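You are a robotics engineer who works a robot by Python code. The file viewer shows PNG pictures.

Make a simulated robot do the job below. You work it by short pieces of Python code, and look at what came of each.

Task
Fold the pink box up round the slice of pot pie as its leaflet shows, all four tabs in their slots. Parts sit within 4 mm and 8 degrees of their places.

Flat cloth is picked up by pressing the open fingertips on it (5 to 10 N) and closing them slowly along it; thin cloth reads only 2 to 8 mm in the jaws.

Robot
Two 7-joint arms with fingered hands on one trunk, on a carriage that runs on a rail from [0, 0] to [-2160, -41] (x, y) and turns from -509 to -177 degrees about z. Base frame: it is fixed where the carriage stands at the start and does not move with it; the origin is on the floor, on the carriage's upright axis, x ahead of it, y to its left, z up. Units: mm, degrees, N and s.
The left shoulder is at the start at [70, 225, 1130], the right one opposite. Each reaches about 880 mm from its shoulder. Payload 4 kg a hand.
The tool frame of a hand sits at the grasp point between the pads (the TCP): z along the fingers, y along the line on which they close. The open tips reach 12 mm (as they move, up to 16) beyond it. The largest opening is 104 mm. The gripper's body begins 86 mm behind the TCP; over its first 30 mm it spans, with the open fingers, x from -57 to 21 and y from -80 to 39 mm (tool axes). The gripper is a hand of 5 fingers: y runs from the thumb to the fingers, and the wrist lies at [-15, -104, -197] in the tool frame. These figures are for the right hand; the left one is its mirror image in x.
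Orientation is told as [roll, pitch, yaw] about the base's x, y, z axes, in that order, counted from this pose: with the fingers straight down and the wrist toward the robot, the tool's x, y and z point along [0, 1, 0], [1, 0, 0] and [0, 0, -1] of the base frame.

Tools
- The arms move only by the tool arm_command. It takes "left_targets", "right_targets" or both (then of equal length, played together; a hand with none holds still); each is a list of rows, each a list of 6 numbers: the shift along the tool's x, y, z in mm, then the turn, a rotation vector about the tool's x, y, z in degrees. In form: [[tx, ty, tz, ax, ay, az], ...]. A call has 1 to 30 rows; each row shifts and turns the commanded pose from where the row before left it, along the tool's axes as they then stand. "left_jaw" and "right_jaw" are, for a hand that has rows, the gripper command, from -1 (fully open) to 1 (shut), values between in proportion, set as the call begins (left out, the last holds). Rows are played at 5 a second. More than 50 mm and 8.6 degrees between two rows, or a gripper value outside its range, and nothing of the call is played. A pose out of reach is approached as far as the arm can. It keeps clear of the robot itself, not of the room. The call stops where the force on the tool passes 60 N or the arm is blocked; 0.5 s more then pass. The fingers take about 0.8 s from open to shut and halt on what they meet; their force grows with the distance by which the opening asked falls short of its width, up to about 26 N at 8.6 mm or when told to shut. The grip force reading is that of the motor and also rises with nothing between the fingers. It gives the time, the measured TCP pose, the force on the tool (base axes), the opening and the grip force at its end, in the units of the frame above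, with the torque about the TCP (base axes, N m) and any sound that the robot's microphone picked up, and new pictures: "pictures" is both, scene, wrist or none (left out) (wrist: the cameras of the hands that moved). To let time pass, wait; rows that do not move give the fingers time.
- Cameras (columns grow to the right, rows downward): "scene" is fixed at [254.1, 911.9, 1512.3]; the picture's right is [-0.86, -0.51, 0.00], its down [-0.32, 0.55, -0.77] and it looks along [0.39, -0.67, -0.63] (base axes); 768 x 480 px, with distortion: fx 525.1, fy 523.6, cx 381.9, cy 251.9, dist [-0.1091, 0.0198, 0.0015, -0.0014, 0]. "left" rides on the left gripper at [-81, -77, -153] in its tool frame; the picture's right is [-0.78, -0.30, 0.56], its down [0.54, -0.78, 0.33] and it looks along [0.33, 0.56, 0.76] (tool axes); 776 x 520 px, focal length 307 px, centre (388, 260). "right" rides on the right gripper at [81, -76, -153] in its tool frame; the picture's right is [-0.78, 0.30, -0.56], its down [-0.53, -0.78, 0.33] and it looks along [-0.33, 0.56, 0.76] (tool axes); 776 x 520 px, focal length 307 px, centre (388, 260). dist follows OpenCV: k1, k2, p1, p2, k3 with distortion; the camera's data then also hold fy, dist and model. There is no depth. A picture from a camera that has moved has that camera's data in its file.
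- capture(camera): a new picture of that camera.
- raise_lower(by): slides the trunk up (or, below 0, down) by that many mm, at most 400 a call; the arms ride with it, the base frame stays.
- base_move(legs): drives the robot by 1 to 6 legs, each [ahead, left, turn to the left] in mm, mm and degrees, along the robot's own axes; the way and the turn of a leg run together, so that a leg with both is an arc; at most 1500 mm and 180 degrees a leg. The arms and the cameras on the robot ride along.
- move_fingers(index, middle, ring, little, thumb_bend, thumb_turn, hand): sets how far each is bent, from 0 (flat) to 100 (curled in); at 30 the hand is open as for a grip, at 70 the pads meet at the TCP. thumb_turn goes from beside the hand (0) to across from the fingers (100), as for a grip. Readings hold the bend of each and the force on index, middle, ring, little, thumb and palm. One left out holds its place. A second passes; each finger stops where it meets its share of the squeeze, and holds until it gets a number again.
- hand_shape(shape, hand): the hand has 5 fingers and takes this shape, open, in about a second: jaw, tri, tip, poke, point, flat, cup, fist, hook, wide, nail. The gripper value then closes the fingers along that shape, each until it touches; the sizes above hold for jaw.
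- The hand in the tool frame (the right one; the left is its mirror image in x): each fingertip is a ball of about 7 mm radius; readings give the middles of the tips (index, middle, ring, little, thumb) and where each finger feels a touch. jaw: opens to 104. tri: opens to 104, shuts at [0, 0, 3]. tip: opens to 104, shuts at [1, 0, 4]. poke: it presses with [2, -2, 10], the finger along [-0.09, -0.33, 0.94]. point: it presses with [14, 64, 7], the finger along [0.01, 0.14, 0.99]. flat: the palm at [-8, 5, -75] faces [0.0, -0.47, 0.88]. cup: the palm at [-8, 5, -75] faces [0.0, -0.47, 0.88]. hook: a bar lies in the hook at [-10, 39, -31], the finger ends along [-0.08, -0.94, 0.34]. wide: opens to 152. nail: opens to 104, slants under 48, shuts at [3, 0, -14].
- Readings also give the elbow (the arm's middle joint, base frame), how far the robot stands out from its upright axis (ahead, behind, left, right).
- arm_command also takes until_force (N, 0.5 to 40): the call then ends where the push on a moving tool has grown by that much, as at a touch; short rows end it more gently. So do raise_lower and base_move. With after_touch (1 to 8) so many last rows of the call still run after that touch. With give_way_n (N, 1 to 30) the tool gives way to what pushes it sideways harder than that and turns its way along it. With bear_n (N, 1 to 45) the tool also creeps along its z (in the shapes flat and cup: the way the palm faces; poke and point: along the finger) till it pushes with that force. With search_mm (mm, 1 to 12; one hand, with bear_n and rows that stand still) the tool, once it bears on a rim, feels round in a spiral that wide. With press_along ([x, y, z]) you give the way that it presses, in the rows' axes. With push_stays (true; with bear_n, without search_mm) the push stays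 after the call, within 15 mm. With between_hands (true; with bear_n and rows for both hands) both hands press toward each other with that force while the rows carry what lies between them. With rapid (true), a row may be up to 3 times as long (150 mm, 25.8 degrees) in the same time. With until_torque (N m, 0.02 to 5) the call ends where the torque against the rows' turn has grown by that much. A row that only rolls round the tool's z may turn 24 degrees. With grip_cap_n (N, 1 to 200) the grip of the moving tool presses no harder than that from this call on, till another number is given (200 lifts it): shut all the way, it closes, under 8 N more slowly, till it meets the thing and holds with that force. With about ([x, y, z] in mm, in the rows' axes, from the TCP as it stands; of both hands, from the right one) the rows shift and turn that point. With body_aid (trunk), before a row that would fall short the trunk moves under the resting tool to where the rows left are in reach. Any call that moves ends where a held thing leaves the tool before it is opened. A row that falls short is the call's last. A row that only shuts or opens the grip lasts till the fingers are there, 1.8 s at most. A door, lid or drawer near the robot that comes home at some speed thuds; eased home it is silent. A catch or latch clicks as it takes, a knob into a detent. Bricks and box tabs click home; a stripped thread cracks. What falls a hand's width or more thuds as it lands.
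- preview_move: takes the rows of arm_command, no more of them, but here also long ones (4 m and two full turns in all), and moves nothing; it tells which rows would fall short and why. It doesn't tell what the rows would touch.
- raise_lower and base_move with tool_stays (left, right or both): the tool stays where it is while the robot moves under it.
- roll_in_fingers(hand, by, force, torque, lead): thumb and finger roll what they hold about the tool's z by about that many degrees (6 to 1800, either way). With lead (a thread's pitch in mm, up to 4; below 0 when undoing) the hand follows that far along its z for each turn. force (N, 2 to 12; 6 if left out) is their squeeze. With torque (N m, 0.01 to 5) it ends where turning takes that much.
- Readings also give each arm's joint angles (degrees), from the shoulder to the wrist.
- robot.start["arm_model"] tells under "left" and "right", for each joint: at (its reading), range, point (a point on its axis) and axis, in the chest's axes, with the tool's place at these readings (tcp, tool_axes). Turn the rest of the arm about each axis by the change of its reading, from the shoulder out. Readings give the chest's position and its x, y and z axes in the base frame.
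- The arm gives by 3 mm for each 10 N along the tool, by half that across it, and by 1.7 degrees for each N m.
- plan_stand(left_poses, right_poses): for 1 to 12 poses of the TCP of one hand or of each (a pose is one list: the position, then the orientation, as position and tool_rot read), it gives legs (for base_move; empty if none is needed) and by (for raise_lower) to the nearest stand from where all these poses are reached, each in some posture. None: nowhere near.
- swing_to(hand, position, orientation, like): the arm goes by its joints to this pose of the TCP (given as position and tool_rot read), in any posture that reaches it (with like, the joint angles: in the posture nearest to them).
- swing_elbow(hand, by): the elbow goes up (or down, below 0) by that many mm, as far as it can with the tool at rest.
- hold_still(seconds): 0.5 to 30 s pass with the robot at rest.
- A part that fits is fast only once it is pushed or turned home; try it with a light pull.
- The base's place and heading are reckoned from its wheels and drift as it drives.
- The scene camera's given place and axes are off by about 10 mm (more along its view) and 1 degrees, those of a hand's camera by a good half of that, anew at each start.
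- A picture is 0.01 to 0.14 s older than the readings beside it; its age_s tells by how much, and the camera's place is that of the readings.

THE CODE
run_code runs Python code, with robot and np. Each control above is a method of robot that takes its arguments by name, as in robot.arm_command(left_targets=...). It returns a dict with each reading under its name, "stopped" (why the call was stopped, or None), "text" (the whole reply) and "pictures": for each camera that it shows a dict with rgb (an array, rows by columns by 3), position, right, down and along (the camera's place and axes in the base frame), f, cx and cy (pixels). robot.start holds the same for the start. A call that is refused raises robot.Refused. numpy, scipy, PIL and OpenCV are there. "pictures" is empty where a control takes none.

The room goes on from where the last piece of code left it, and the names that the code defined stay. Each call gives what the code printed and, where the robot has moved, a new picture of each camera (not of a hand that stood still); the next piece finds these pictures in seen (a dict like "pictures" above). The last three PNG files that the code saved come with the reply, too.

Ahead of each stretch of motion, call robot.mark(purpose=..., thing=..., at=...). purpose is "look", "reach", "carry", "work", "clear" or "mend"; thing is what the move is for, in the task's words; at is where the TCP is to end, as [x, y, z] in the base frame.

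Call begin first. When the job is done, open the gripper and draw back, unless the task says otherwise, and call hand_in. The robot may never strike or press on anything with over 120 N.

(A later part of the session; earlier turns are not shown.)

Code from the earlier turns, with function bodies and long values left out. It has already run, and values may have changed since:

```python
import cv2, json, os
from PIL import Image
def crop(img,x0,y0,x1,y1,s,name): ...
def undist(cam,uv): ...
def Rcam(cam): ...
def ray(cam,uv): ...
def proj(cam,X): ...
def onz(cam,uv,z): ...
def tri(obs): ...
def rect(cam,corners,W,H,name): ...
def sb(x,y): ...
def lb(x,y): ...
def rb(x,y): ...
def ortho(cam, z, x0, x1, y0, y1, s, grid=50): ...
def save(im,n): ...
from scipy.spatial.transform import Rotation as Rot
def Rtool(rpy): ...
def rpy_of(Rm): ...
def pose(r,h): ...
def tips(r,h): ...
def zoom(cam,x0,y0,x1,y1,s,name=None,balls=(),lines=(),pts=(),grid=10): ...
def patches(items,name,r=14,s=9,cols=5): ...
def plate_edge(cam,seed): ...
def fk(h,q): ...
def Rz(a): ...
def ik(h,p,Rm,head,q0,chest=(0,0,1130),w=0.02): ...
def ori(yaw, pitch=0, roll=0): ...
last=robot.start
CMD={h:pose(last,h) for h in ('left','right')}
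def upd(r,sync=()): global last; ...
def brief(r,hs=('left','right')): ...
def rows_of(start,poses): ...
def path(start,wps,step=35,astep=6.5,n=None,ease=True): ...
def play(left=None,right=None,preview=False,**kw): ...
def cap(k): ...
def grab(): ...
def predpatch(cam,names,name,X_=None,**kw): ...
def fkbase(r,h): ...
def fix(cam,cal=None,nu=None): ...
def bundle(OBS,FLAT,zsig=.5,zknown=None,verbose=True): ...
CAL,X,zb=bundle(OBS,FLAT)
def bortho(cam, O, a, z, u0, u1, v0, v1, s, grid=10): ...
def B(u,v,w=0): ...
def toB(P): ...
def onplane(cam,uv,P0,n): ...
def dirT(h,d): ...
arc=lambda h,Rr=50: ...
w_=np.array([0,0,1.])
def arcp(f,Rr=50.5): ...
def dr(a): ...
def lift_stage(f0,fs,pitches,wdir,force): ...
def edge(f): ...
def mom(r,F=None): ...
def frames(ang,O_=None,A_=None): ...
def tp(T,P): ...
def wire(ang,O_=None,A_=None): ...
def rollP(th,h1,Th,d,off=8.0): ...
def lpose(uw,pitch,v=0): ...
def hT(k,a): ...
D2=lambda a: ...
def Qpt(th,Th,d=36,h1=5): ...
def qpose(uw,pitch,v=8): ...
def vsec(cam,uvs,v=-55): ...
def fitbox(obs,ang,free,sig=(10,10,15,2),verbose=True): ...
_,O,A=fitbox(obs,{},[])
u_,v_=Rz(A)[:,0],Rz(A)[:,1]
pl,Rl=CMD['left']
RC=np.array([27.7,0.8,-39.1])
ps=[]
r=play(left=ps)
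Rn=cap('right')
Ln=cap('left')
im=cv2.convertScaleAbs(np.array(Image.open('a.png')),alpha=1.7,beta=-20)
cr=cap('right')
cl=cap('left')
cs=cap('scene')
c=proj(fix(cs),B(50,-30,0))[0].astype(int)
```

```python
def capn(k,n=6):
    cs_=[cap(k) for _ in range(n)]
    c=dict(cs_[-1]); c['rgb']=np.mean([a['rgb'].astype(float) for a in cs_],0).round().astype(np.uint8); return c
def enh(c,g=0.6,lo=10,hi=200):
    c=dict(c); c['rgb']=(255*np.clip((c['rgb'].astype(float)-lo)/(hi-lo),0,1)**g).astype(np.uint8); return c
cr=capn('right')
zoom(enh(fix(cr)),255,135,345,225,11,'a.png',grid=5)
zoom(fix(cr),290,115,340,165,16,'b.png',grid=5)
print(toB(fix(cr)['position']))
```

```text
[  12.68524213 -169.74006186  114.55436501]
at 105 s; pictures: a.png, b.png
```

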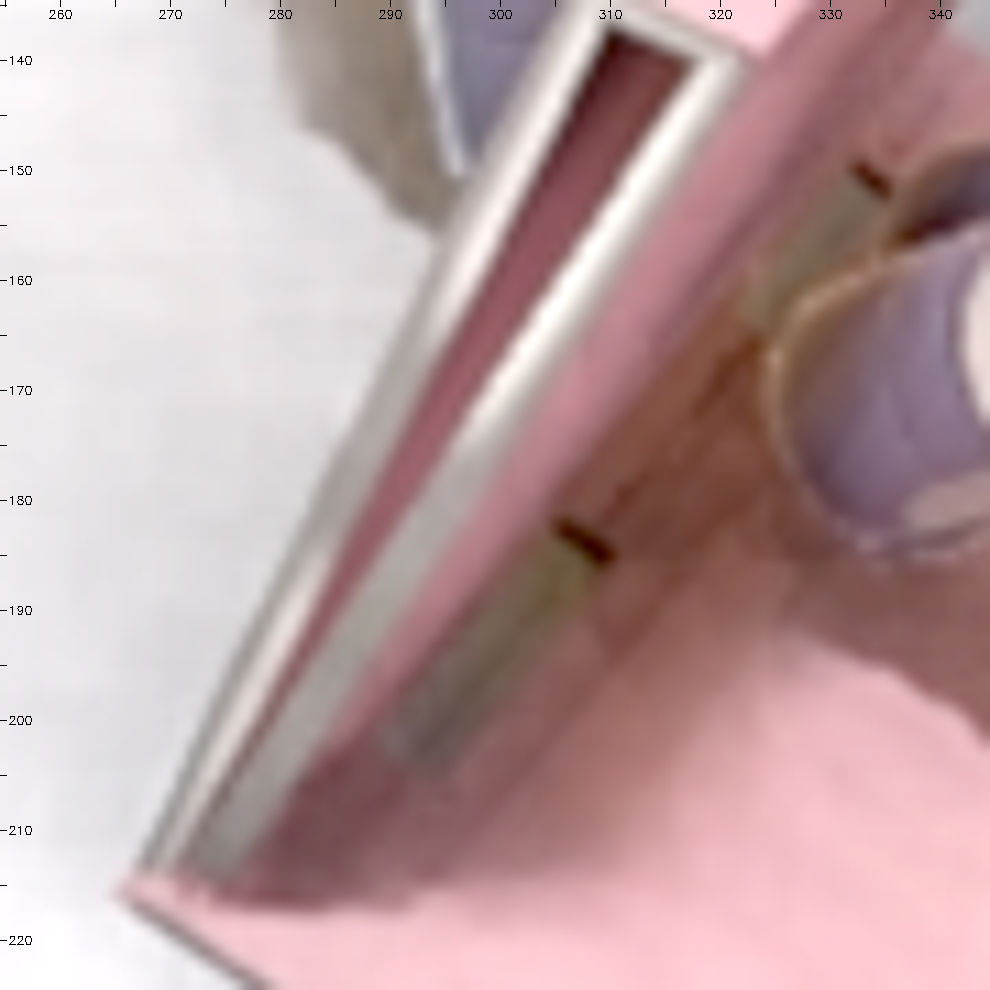

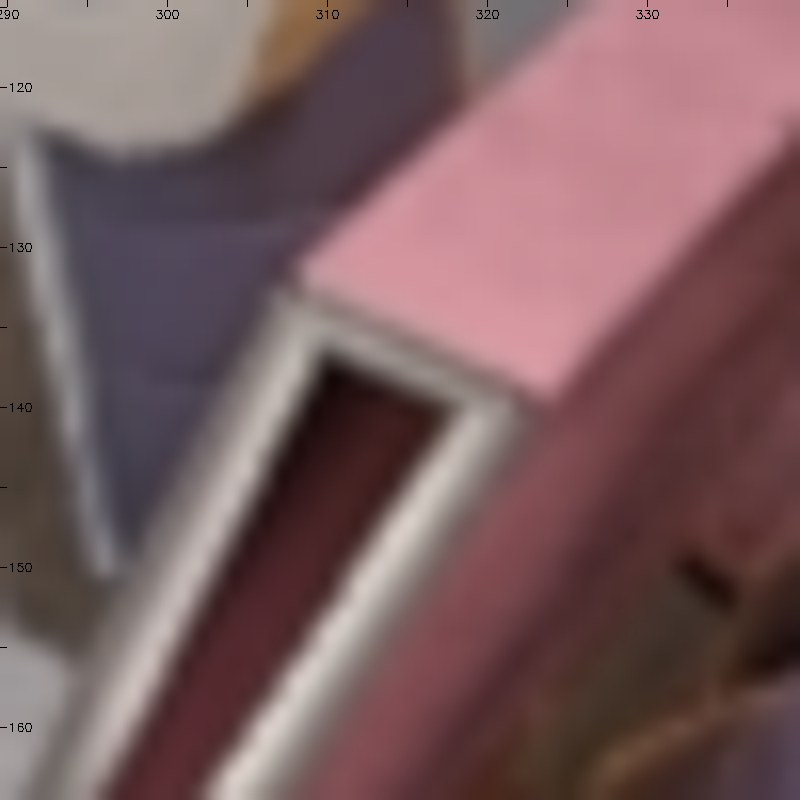

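```python
pts={'floorcorner':(265,215.5),'wallbot':(269,214),'flapbot':(273.5,214.5),'flapbot_out':(276,215),'stripTopL':(308,131.3),'stripTopR':(324.3,139.3),'inL':(309.7,136.3),'inR':(318,140),'wallTopOut':(306.5,133),'flapTopOut':(323.5,141)}
for v in (-55,-53,-51):
    print(v,{k:vsec(cr,[p],v)[0][[0,2]].tolist() for k,p in pts.items()})
for p in [(305,182),(310,185),(294.5,205.5),(289,202),(332,149),(336,152),(265,215.5),(278,224)]:
    print(p,toB(onz(fix(cr),[p],zb)).round(1))
```

```text
-55 {'floorcorner': [-0.5, 1.1], 'wallbot': [0.7, 3.5], 'flapbot': [2.5, 4.9], 'flapbot_out': [3.6, 5.6], 'stripTopL': [-3.2, 51.7], 'stripTopR': [3.3, 53.4], 'inL': [-1.8, 50.4], 'inR': [1.5, 51.4], 'wallTopOut': [-3.4, 50.7], 'flapTopOut': [3.4, 52.6]}
-53 {'floorcorner': [-0.7, -0.8], 'wallbot': [0.5, 1.6], 'flapbot': [2.3, 3.0], 'flapbot_out': [3.4, 3.7], 'stripTopL': [-3.5, 50.6], 'stripTopR': [3.1, 52.4], 'inL': [-2.0, 49.3], 'inR': [1.3, 50.3], 'wallTopOut': [-3.6, 49.6], 'flapTopOut': [3.2, 51.5]}
-51 {'floorcorner': [-1.0, -2.8], 'wallbot': [0.2, -0.4], 'flapbot': [2.1, 1.1], 'flapbot_out': [3.2, 1.8], 'stripTopL': [-3.8, 49.5], 'stripTopR': [3.0, 51.3], 'inL': [-2.3, 48.2], 'inR': [1.1, 49.2], 'wallTopOut': [-3.9, 48.4], 'flapTopOut': [3.1, 50.5]}
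(305, 182) [[  3.8 -14.    1.8]]
(310, 185) [[  7.  -13.4   1.8]]
(294.5, 205.5) [[  7.3 -36.9   1.8]]
(289, 202) [[  4.  -37.2   1.8]]
(332, 149) [[ 3.5 37.8  1.8]]
(336, 152) [[ 6.9 38.1  1.8]]
(265, 215.5) [[ -0.4 -55.7   1.8]]
(278, 224) [[  6.6 -55.5   1.8]]
at 105 s; pictures: none, as the robot has not moved
```

```python
pL,RL=pose(last,'left')
print('TCP',toB(pL),'ring',toB(pL+RL@[26.8,2.1,-38]),'thumb',toB(pL+RL@[-0.2,-4,1.2]))
print([toB(t).round(1) for t in tips(last,'left')])
print('cmd',toB(CMD['left'][0]),rpy_of(CMD['left'][1]))
def rotabout(ps,c,axis,deg):
    Q=Rot.from_rotvec(np.radians(deg)*np.asarray(axis)).as_matrix()
    return (c+Q@(ps[0]-c),Q@ps[1])
hc=B(0.5,0,1)
ps=[rotabout(CMD['left'],hc,v_,d) for d in np.linspace(0,14,8)[1:]]
print(toB(ps[-1][0]),rpy_of(ps[-1][1]))
play(left=ps,preview=True)
a=rotabout((pL,RL),hc,v_,14); print(a[0],rpy_of(a[1]))
```

```text
TCP [-0.67325182  2.67455768 17.76345251] ring [-4.54196872 28.35433935 56.39286932] thumb [-4.4361847   2.52833294 15.94715011]
[array([12. , -4.9, 16.3]), array([11.3, 11.4, 18.6]), array([-15.7,  26.4,  85.9]), array([-16.6,  37.7,  87.1]), array([-9.9,  3.2, 15.5])]
cmd [-0.99048889  1.69994612  0.68446975] [  0.58017249  -7.70006383 -25.29682886]
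[-1.02254867  1.69994612  1.05442424] [  0.48956666   6.29964448 -25.29571328]
every row is in reach
left fingertips at the last pose, as now bent (base frame): [[540.0, 486.0, 853.0], [548.0, 501.0, 854.0], [547.0, 520.0, 924.0], [551.0, 531.0, 928.0], [524.0, 503.0, 858.0]]
[536.1093406  497.8762482  876.48588912] [  1.63311143   4.9998412  -25.197648  ]
at 105 s; pictures: scene
```

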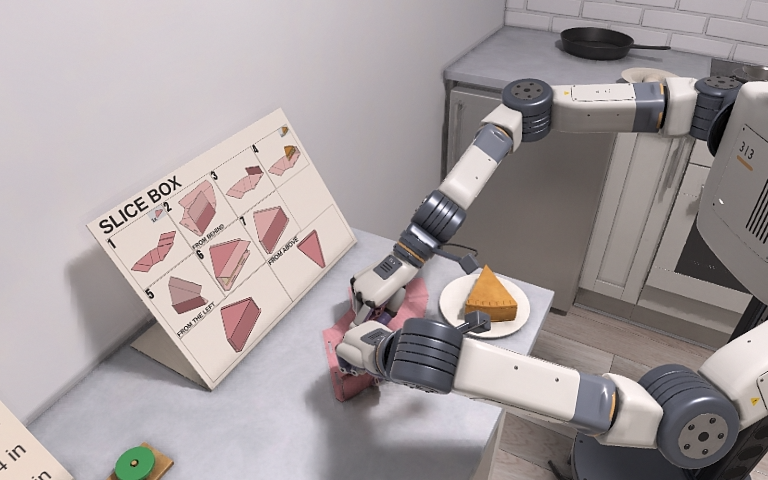

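```python
save(cr['rgb'],'a.png')
print(vsec(cr,[(440,60),(460,30),(480,0),(410,140),(450,100)],-8))
pR,RR=pose(last,'right'); print(toB(pR),[toB(t).round(1) for t in tips(last,'right')])
```

```text
[[ 21.7  -8.   94.6]
 [ 20.6  -8.  107.4]
 [ 19.6  -8.  118.8]
 [ 34.7  -8.   59.6]
 [ 36.6  -8.   86.3]]
[ 92.4290687  -56.72180512  -8.63654749] [array([76.4,  3.4,  7.6]), array([102.2, -77.9,  45.5]), array([117.6, -81.8,  49.8]), array([130.6, -81.9,  54.1]), array([ 73.1, -34.7,  26. ])]
at 105 s; pictures: a.png
```

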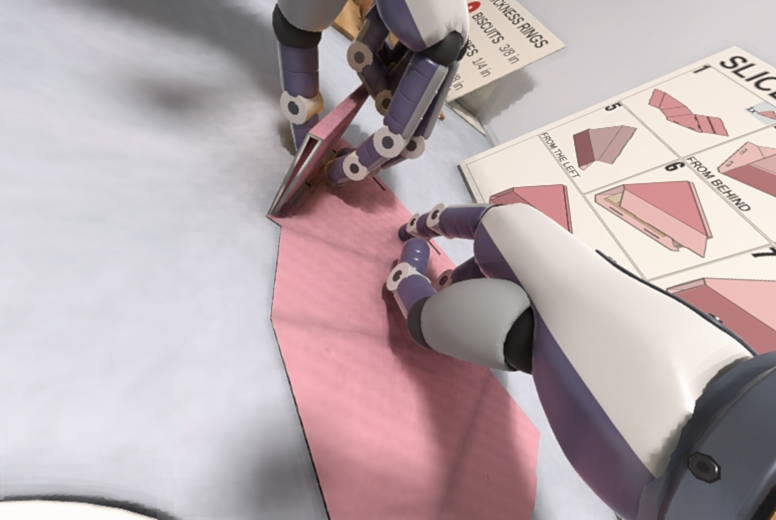

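```python
robot.mark(purpose='work',thing='pink box: back wall tabs into their slots',at=[536,498,876])
r=play(left=ps+[ps[-1]]); brief(r)
def sec(name='a.png',box=(250,95,380,225),s=8):
    c=capn('right',3); zoom(enh(fix(c),0.75),*box,s,name,grid=5); return c
cr=sec()
```

```text
t 106.9 stopped: None
left [534.6, 496.9, 873.7] [1.2, 5.1, -25.2] F [-1.5, 1.2, 21.1] w 17.2 ff [6.2, 0.0, 12.4, 0.0, 6.2, 0.0] q [67.3, 5.3, -28.8, 42.5, 51.1, -81.2, -44.9]
right [592.1, 406.9, 850.5] [-0.1, -15.1, 67.7] F [2.1, 2.0, 6.8] w 95.9 ff [7.3, 0.1, 0.0, 0.0, 0.0, 0.0] q [83.6, 22.2, -100.6, 72.4, -123.4, 29.2, -139.8]
  | left_touch: [[-10.7, 12.1, 10.8], -, [26.2, -2.6, -40.2], -, [0.7, -4.8, 1.1]]
  | right_touch: [[14.7, 61.5, 3.7], -, -, -, -]
  | left joints allow a turn about the tool's z of: [10.0, -120.0]
at 107 s; pictures: scene, right, left, a.png
```

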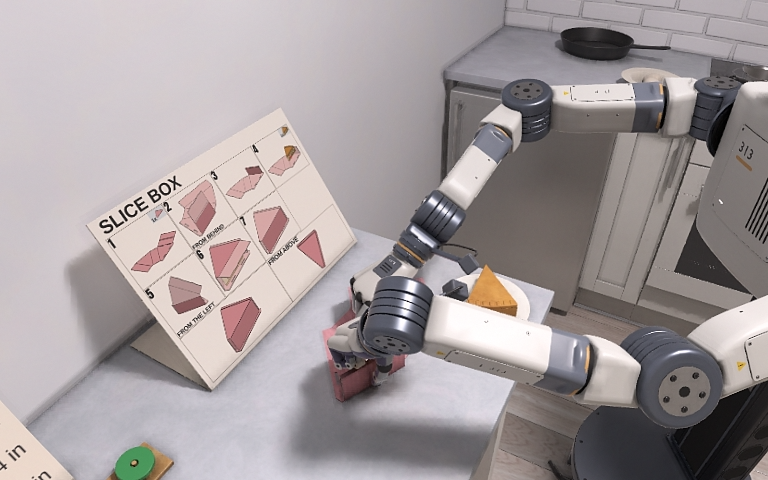

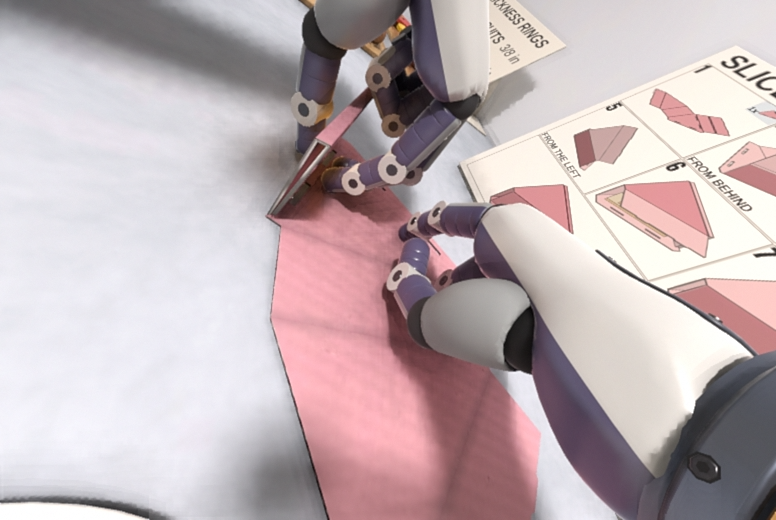

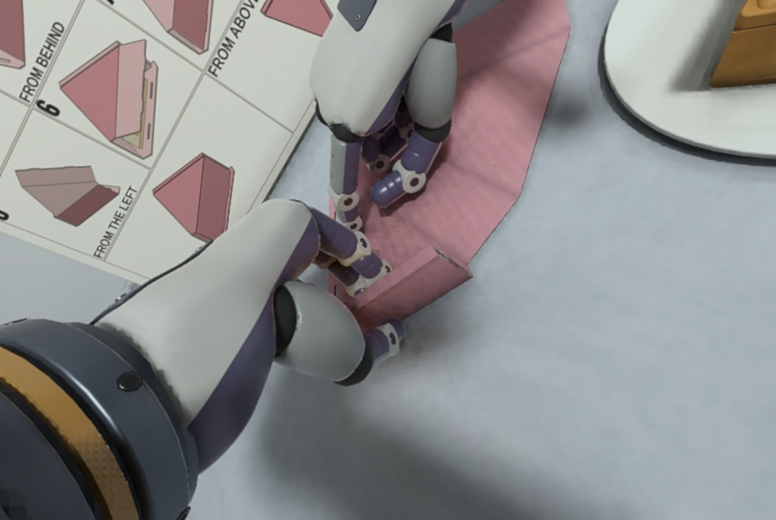

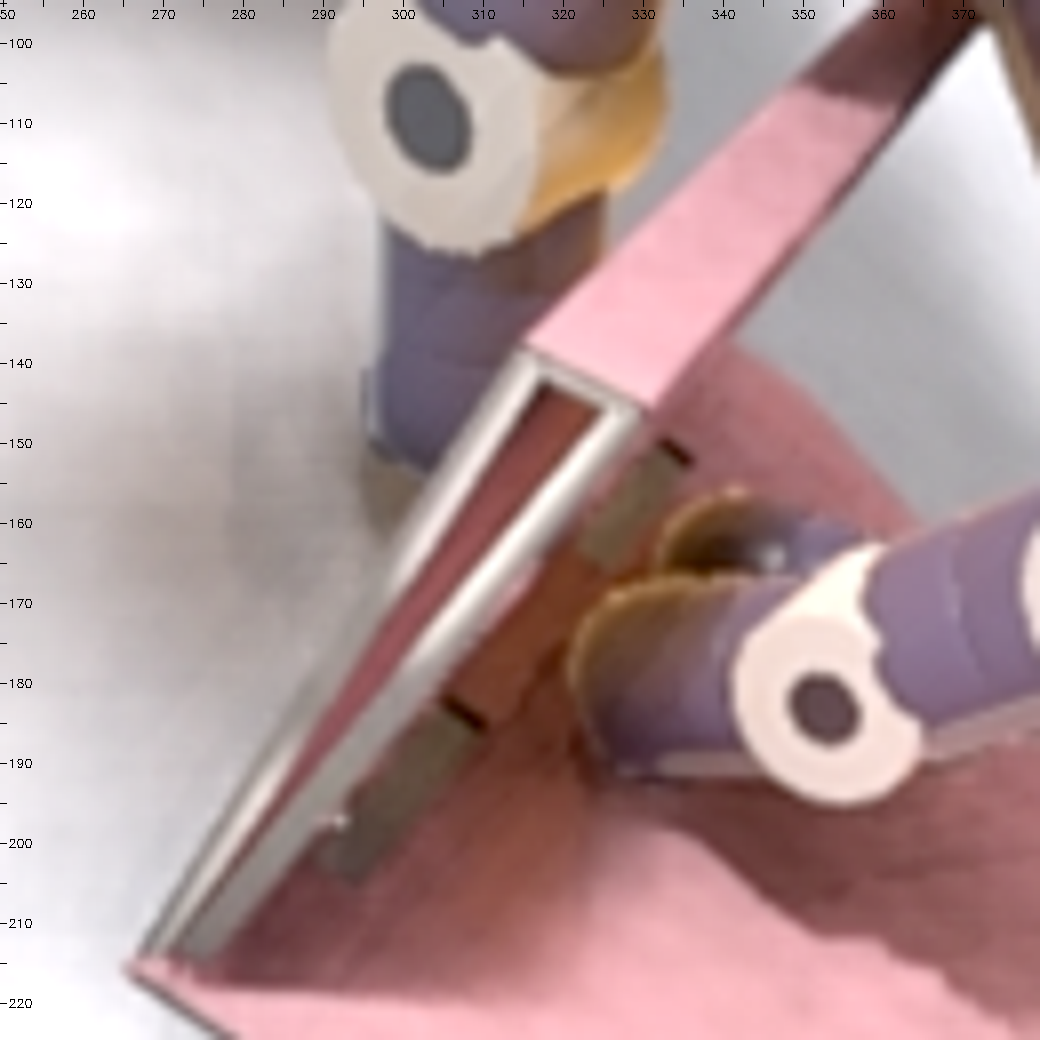

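```python
pts={'floorcorner':(265,215.5),'wallbot':(269,214),'flapbot':(274,215),'stripTopL':(315.3,137.5),'stripTopR':(331.3,145.5),'inL':(317.3,142.3),'inR':(325,146)}
for v in (-53,):
    print(v,{k:vsec(cr,[p],v)[0][[0,2]].tolist() for k,p in pts.items()})
print('tab end',vsec(cr,[(292,197.3),(289.5,197.5)],-35))
pL,RL=pose(last,'left')
print('TCP',toB(pL),'ring',toB(pL+RL@[26.2,-2.6,-40.2]),'thumb',toB(pL+RL@[0.7,-4.8,1.1]),'index',toB(pL+RL@[-10.7,12.1,10.8]))
print([toB(t).round(1) for t in tips(last,'left')]); print(last['left_bend'],last['left_fingertips'])
zoom(enh(fix(cr),0.75),265,175,315,225,20,'a.png',grid=5);
```

```text
-53 {'floorcorner': [-0.1, -0.6], 'wallbot': [1.1, 1.8], 'flapbot': [3.2, 3.2], 'stripTopL': [0.6, 50.9], 'stripTopR': [7.2, 52.7], 'inL': [2.2, 49.8], 'inR': [5.3, 50.7]}
tab end [[  4.4 -35.    4.2]
 [  3.4 -35.    3.1]]
TCP [ 2.45969422  1.15316059 14.76345251] ring [ 3.6133937  26.50027596 55.57316606] thumb [-2.41423056  1.89948262 14.10934192] index [13.48155636 -9.37142124  2.7097505 ]
[array([14.4, -6.4, 10.3]), array([14.3,  9.8, 12.6]), array([ 4.6, 23.8, 80.6]), array([ 3.8, 36.7, 85.6]), array([-7.8,  1.8, 15.3])]
[67.0, 67.0, 100.0, 100.0, 63.0, 100.0] [[-7.6, 12.3, 3.2], [8.7, 11.9, 1.3], [24.0, -3.8, -65.3], [37.0, -5.1, -69.9], [0.6, -10.3, 0.4]]
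at 107 s; pictures: a.png
```

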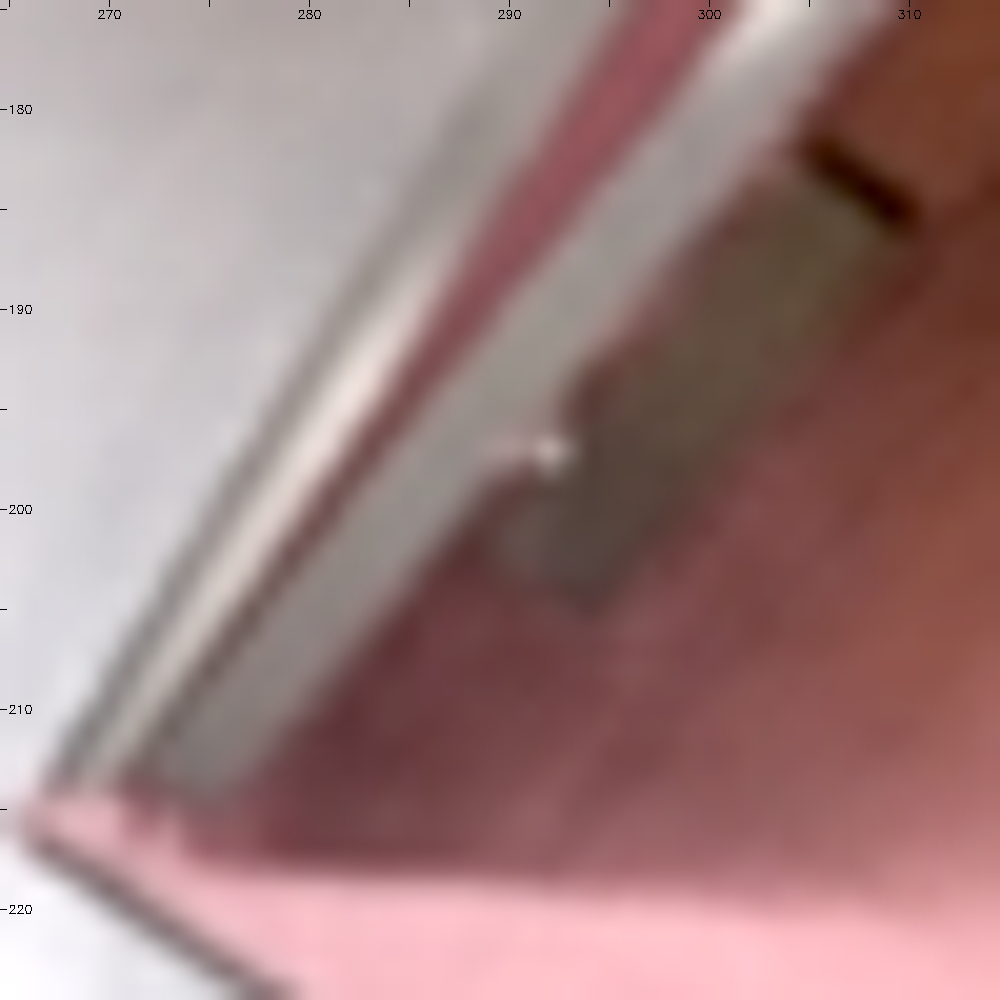

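```python
p0,R0c=CMD['left']
ps=[(p0+np.array([0,0,d]),R0c) for d in (0,1.5,3,4.5,6,6)]
r=play(left=ps,left_jaw=1-2*15.2/104); brief(r,('left',))
print(r['left_bend'],r['left_fingertips'],r['left_ft_torque'])
cr=sec()
```

```text
t 108.7 stopped: None
left [532.6, 498.7, 874.6] [0.4, 5.1, -25.1] F [-3.1, 3.4, 15.9] w 12.9 ff [13.0, 3.2, 0.0, 0.1, 0.1, 0.0] q [67.5, 5.4, -28.4, 42.0, 51.5, -81.7, -44.8]
  | left_touch: [[-6.1, 14.0, 11.5], [12.0, 13.2, 11.9], -, -, -]
  | right_touch: [[13.7, 61.2, 4.8], -, -, -, -]
  | left joints allow a turn about the tool's z of: [10.0, -120.0]
[66.0, 64.0, 95.0, 96.0, 65.0, 100.0] [[-9.0, 12.6, 4.6], [9.2, 14.6, 4.2], [25.3, -7.6, -54.6], [36.5, -7.7, -62.1], [-0.2, -15.6, 2.7]] [-0.09, -0.13, 0.04]
at 109 s; pictures: scene, left, a.png
```

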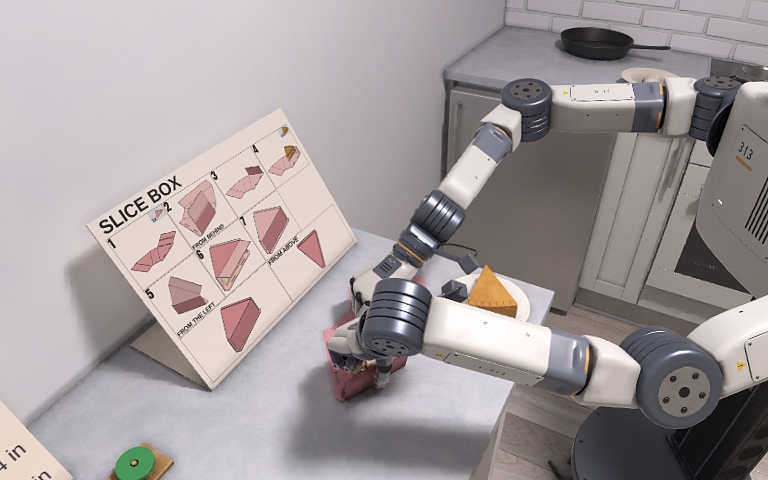

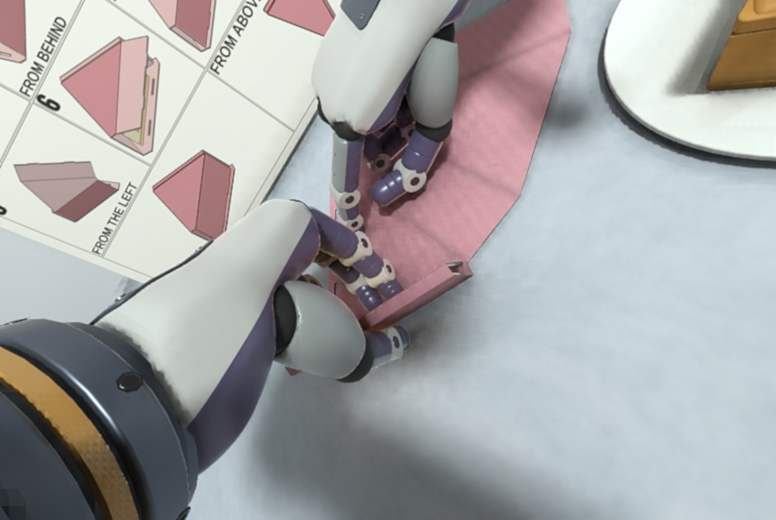

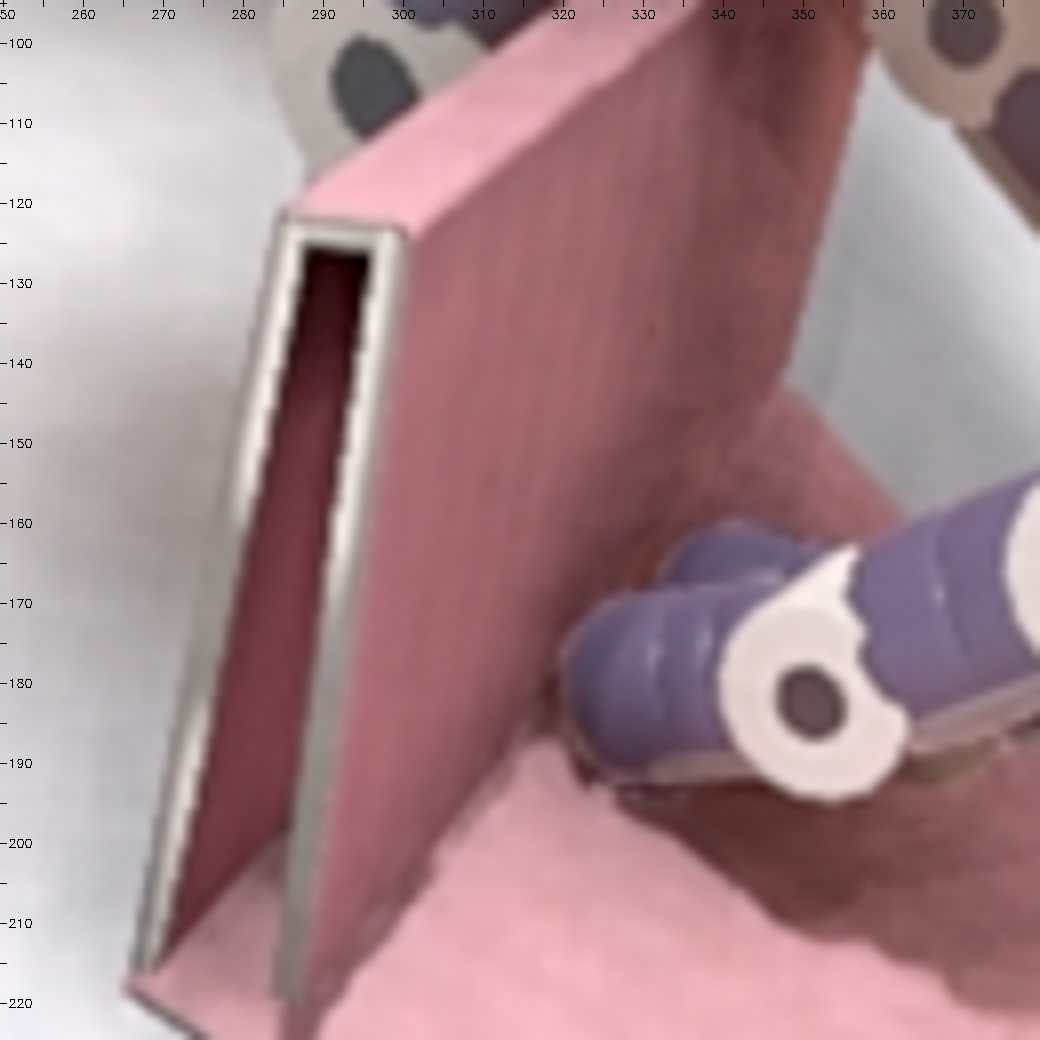

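```python
pts={'floorcorner':(265,217.5),'wallbot':(268,216),'flapbot':(285.7,219.5),'stripTopL':(285.5,120.5),'stripTopR':(301.3,122.5),'inL':(288,125.3),'inR':(296,126)}
for v in (-53,):
    print(v,{k:vsec(cr,[p],v)[0][[0,2]].tolist() for k,p in pts.items()})
pL,RL=pose(last,'left')
print('TCP',toB(pL)); print([toB(t).round(1) for t in tips(last,'left')])
save(cr['rgb'],'a.png')
zoom(enh(fix(cr),0.75),260,170,330,240,14,'b.png',grid=5);
zoom(enh(fix(cr),0.75),260,30,440,210,5.5,'c.png',grid=10);
```

```text
-53 {'floorcorner': [-0.6, 0.2], 'wallbot': [0.2, 2.2], 'flapbot': [7.8, 7.0], 'stripTopL': [-12.6, 50.0], 'stripTopR': [-7.4, 53.6], 'inL': [-11.1, 49.0], 'inR': [-8.4, 51.0]}
TCP [-0.11259697  1.94266552 15.66345251]
[array([12. , -7.1,  9.9]), array([14.1, 11.1, 10.2]), array([-2.7, 26.9, 70.9]), array([-2.1, 38. , 78.5]), array([-15.9,   1.8,  14.4])]
at 109 s; pictures: a.png, b.png, c.png
```

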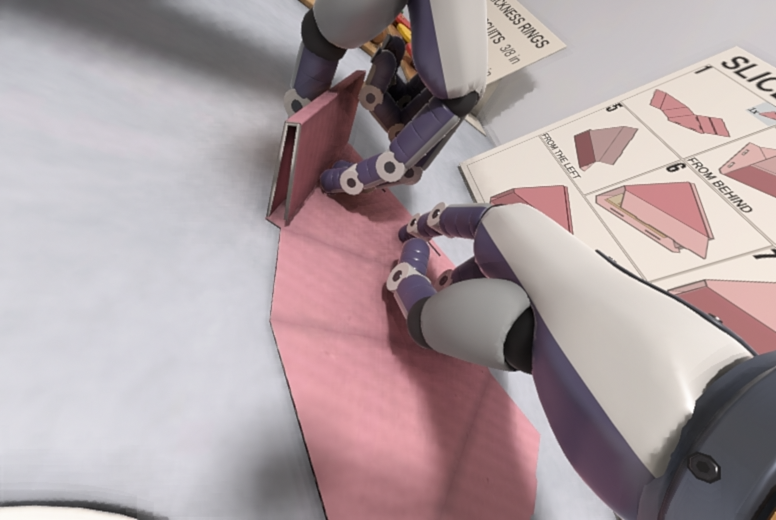

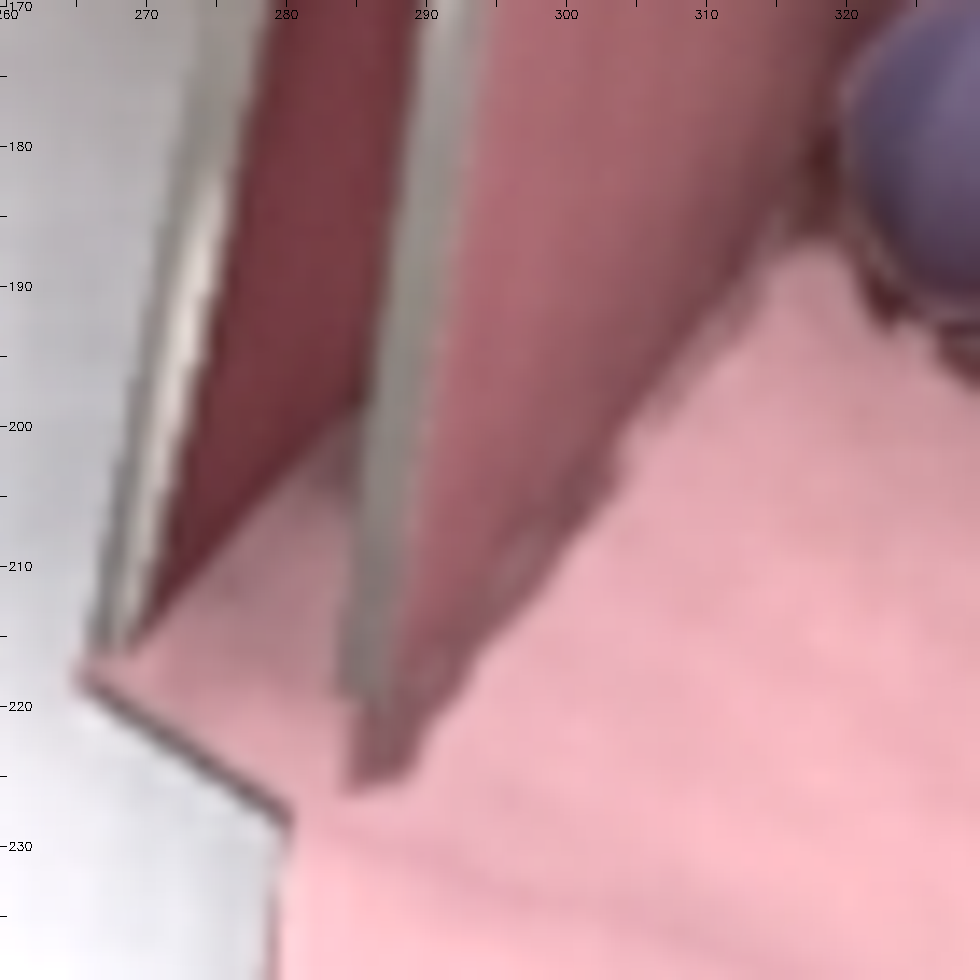

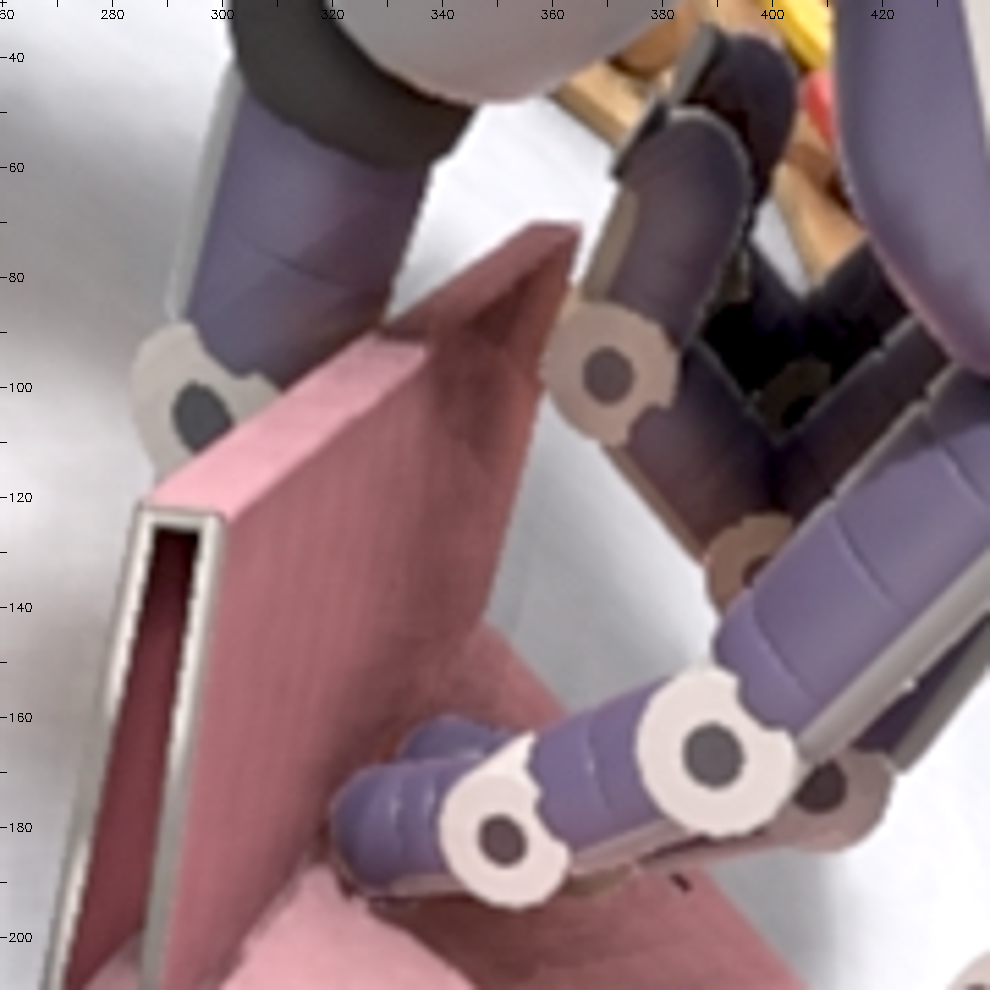

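```python
print('bend100 @TCP(2.46,14.76) pitch-5: DIP,PIP',vsec(cr,[(378,76),(393,125)],20))
print('bend95 now: DIP,PIP',vsec(cr,[(370,98),(398,133)],20))
print('link underside bend100',vsec(cr,[(371,90),(381,115)],28))
T=tips(last,'left')
zoom(enh(fix(cr),0.75),260,30,440,210,5.5,'c.png',grid=10,balls=[(t,7) for t in T]+[(t+2.6*u_,7) for t in T[:1]]);
```

```text
bend100 @TCP(2.46,14.76) pitch-5: DIP,PIP [[ 2.2 20.  66. ]
 [24.6 20.  51.6]]
bend95 now: DIP,PIP [[ 5.3 20.  54.3]
 [29.8 20.  50. ]]
link underside bend100 [[ 2.9 28.  55.5]
 [15.8 28.  48.5]]
at 109 s; pictures: c.png
```

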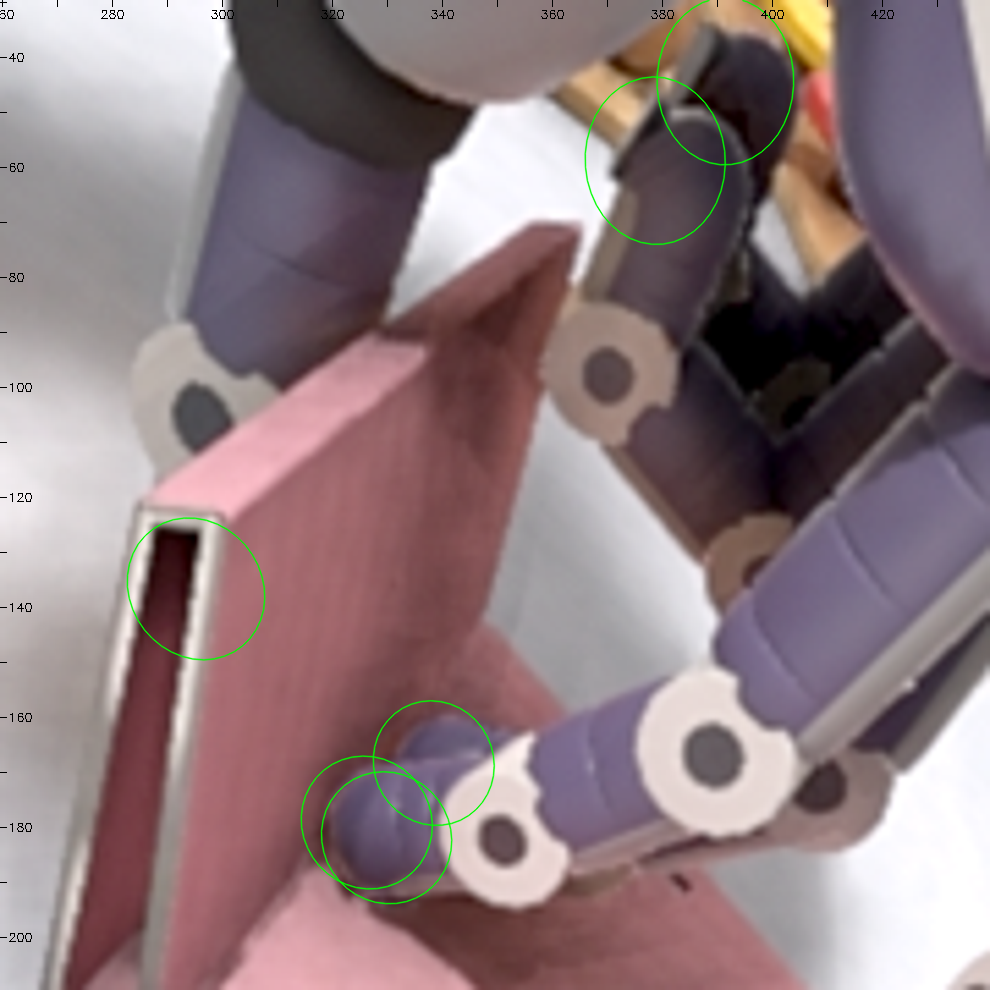

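```python
Rl=ori(A,-5)
ps=path(CMD['left'],[(B(4.0,1.7,23),Rl)],n=4)
r=play(left=ps); brief(r,('left',)); print(toB(pose(r,'left')[0]))
r=upd(robot.move_fingers(hand='left',index=67,middle=67,ring=100,little=100,thumb_bend=68.5)); brief(r,('left',))
print(r['left_bend'],r['left_fingertips'],toB(pose(r,'left')[0]))
cr=sec()
```

```text
t 110.8 stopped: None
left [536.8, 495.9, 881.1] [-0.6, 4.9, -24.7] F [-0.1, 0.6, -0.8] w 16.6 ff [0.1, 0.1, 0.0, 0.0, 1.3, 0.1] q [68.5, 4.9, -28.0, 40.8, 51.7, -82.0, -44.3]
  | left_touch: [-, -, -, -, [0.4, -8.6, 1.6]]
  | right_touch: [[14.5, 61.0, 4.4], -, -, -, -]
  | left joints allow a turn about the tool's z of: [10.0, -120.0]
[ 4.8762184   1.17343134 22.16345251]
t 111.9 stopped: None
left [536.3, 496.8, 880.9] [-0.7, 4.9, -24.7] F [-2.9, 1.4, 2.2] w 8.3 ff [0.0, 0.2, 0.0, 0.0, 2.6, 0.1] q [68.5, 4.9, -28.0, 41.0, 51.7, -82.1, -44.2]
  | left_mean force: [-1.94, 0.26, 1.16]
  | left_touch: [-, -, -, -, [0.4, -4.9, 3.8]]
  | right_mean force: [-0.46, -0.77, 6.95]
  | right_touch: [[13.8, 61.2, 4.4], -, -, -, -]
[67.0, 67.0, 100.0, 100.0, 68.0, 100.0] [[-5.7, 10.8, 4.5], [10.8, 11.9, 4.4], [25.3, -8.5, -62.6], [35.7, -9.0, -66.5], [0.1, -11.6, 4.3]] [ 4.04350452  1.77889611 21.96345251]
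at 112 s; pictures: scene, left, a.png
```

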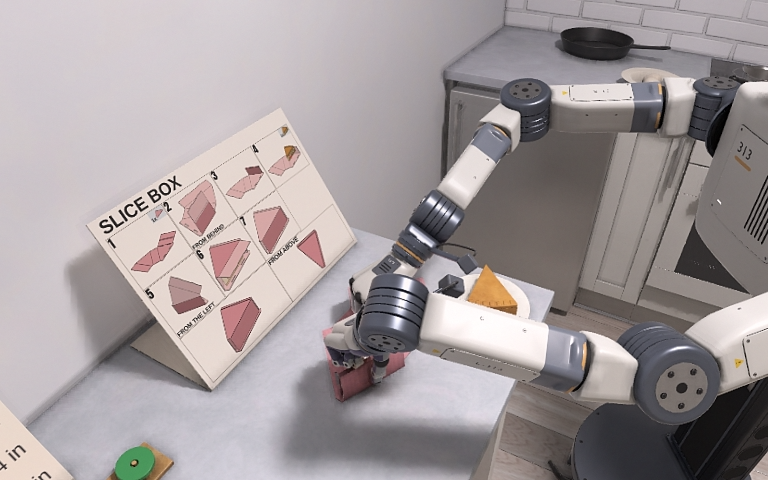

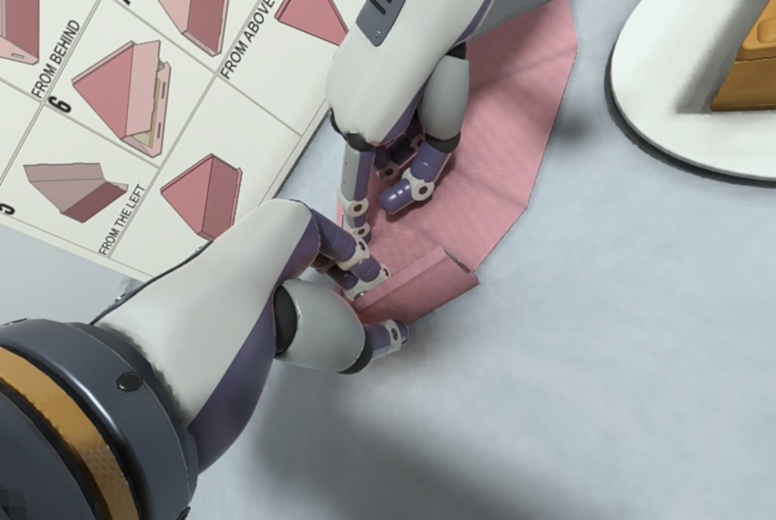

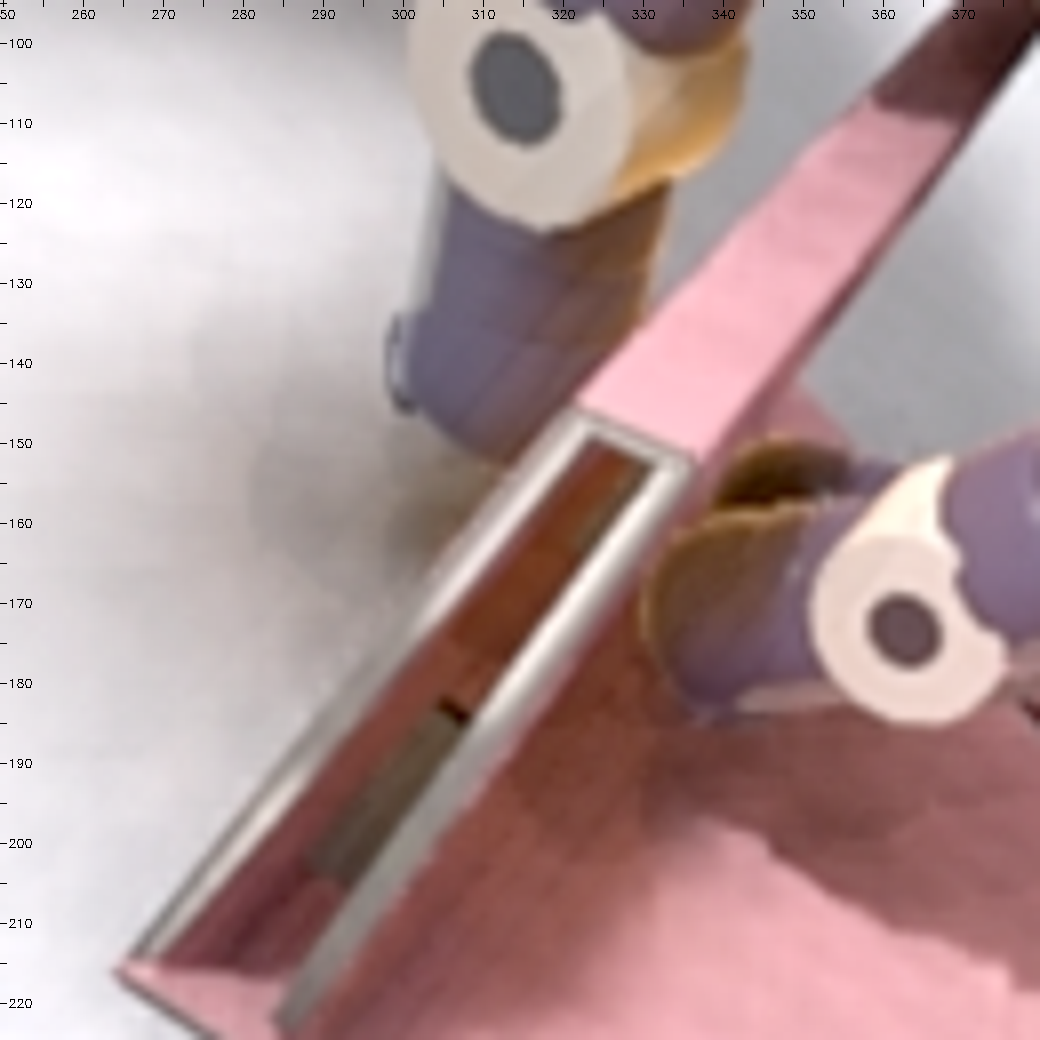

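```python
pts={'floorcorner':(264,215.7),'wallbot':(267.5,214.3),'flapbot':(285.3,223.2),'stripTopL':(321.7,144.5),'stripTopR':(337,152.3),'inL':(323.8,148.8),'inR':(331.5,152.5)}
for v in (-53,):
    print(v,{k:vsec(cr,[p],v)[0][[0,2]].tolist() for k,p in pts.items()})
for p in [(304.5,182),(308.5,185),(287.5,202),(293,205.3)]:
    print(p,toB(onz(fix(cr),[p],zb)).round(1))
print([toB(t).round(1) for t in tips(last,'left')])
zoom(enh(fix(cr),0.75),258,170,328,240,14,'b.png',grid=5);
```

```text
-53 {'floorcorner': [-1.7, -2.3], 'wallbot': [-0.6, -0.1], 'flapbot': [8.5, 1.8], 'stripTopL': [2.9, 49.2], 'stripTopR': [9.3, 50.8], 'inL': [4.4, 48.3], 'inR': [7.6, 49.2]}
(304.5, 182) [[  2.8 -15.6   1.8]]
(308.5, 185) [[  5.6 -15.6   1.8]]
(287.5, 202) [[  2.9 -39.    1.8]]
(293, 205.3) [[  6.  -38.6   1.8]]
[array([14.4, -3.9, 16.6]), array([15.5, 12.6, 16.4]), array([ 0.8, 27.8, 84.7]), array([ 0.6, 38.3, 88.5]), array([-7.9,  1.8, 18.7])]
at 112 s; pictures: b.png
```

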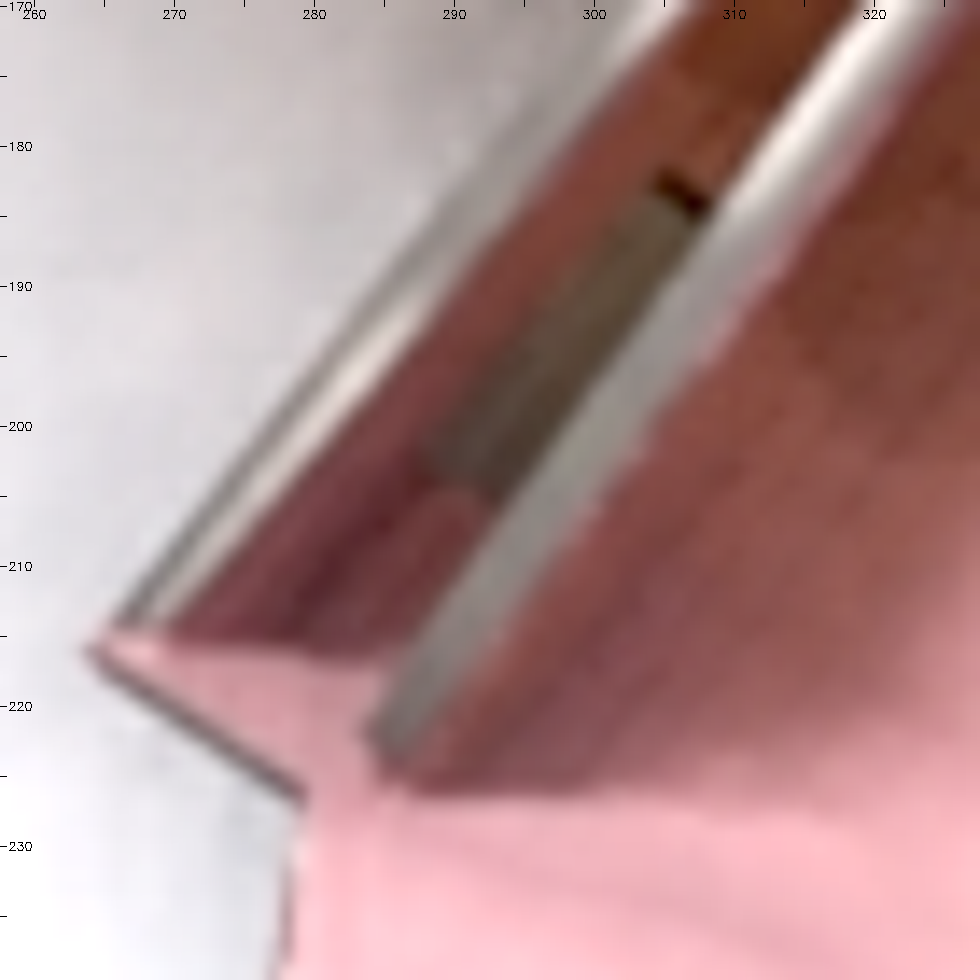

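```python
r=upd(robot.move_fingers(hand='left',thumb_bend=71)); brief(r,('left',))
print(r['left_bend'],r['left_fingertips'],toB(pose(r,'left')[0]))
cr=sec(box=(250,105,380,235))
```

```text
t 113.1 stopped: None
left [537.4, 496.3, 880.8] [-0.5, 4.9, -24.8] F [-2.9, -0.2, 0.3] w 2.8 ff [1.4, 0.5, 5.1, 0.0, 5.9, 0.1] q [68.5, 4.9, -28.1, 41.1, 51.7, -82.1, -44.3]
  | left_mean force: [-3.78, 0.93, 1.92]
  | left_touch: [[-6.8, 4.4, 4.2], [9.0, 4.4, 4.0], [28.8, 0.0, -39.6], -, [0.0, -1.0, 2.2]]
  | right_mean force: [0.97, -1.02, 6.44]
  | right_touch: [[12.9, 63.0, 4.4], -, -, -, -]
[67.0, 68.0, 100.0, 100.0, 68.0, 100.0] [[-6.9, 10.1, 3.7], [10.9, 9.9, 3.0], [25.7, -10.5, -64.7], [35.7, -9.0, -66.5], [0.5, -5.7, 2.5]] [ 5.25176661  1.78903148 21.86345251]
at 113 s; pictures: scene, right, left, a.png
```

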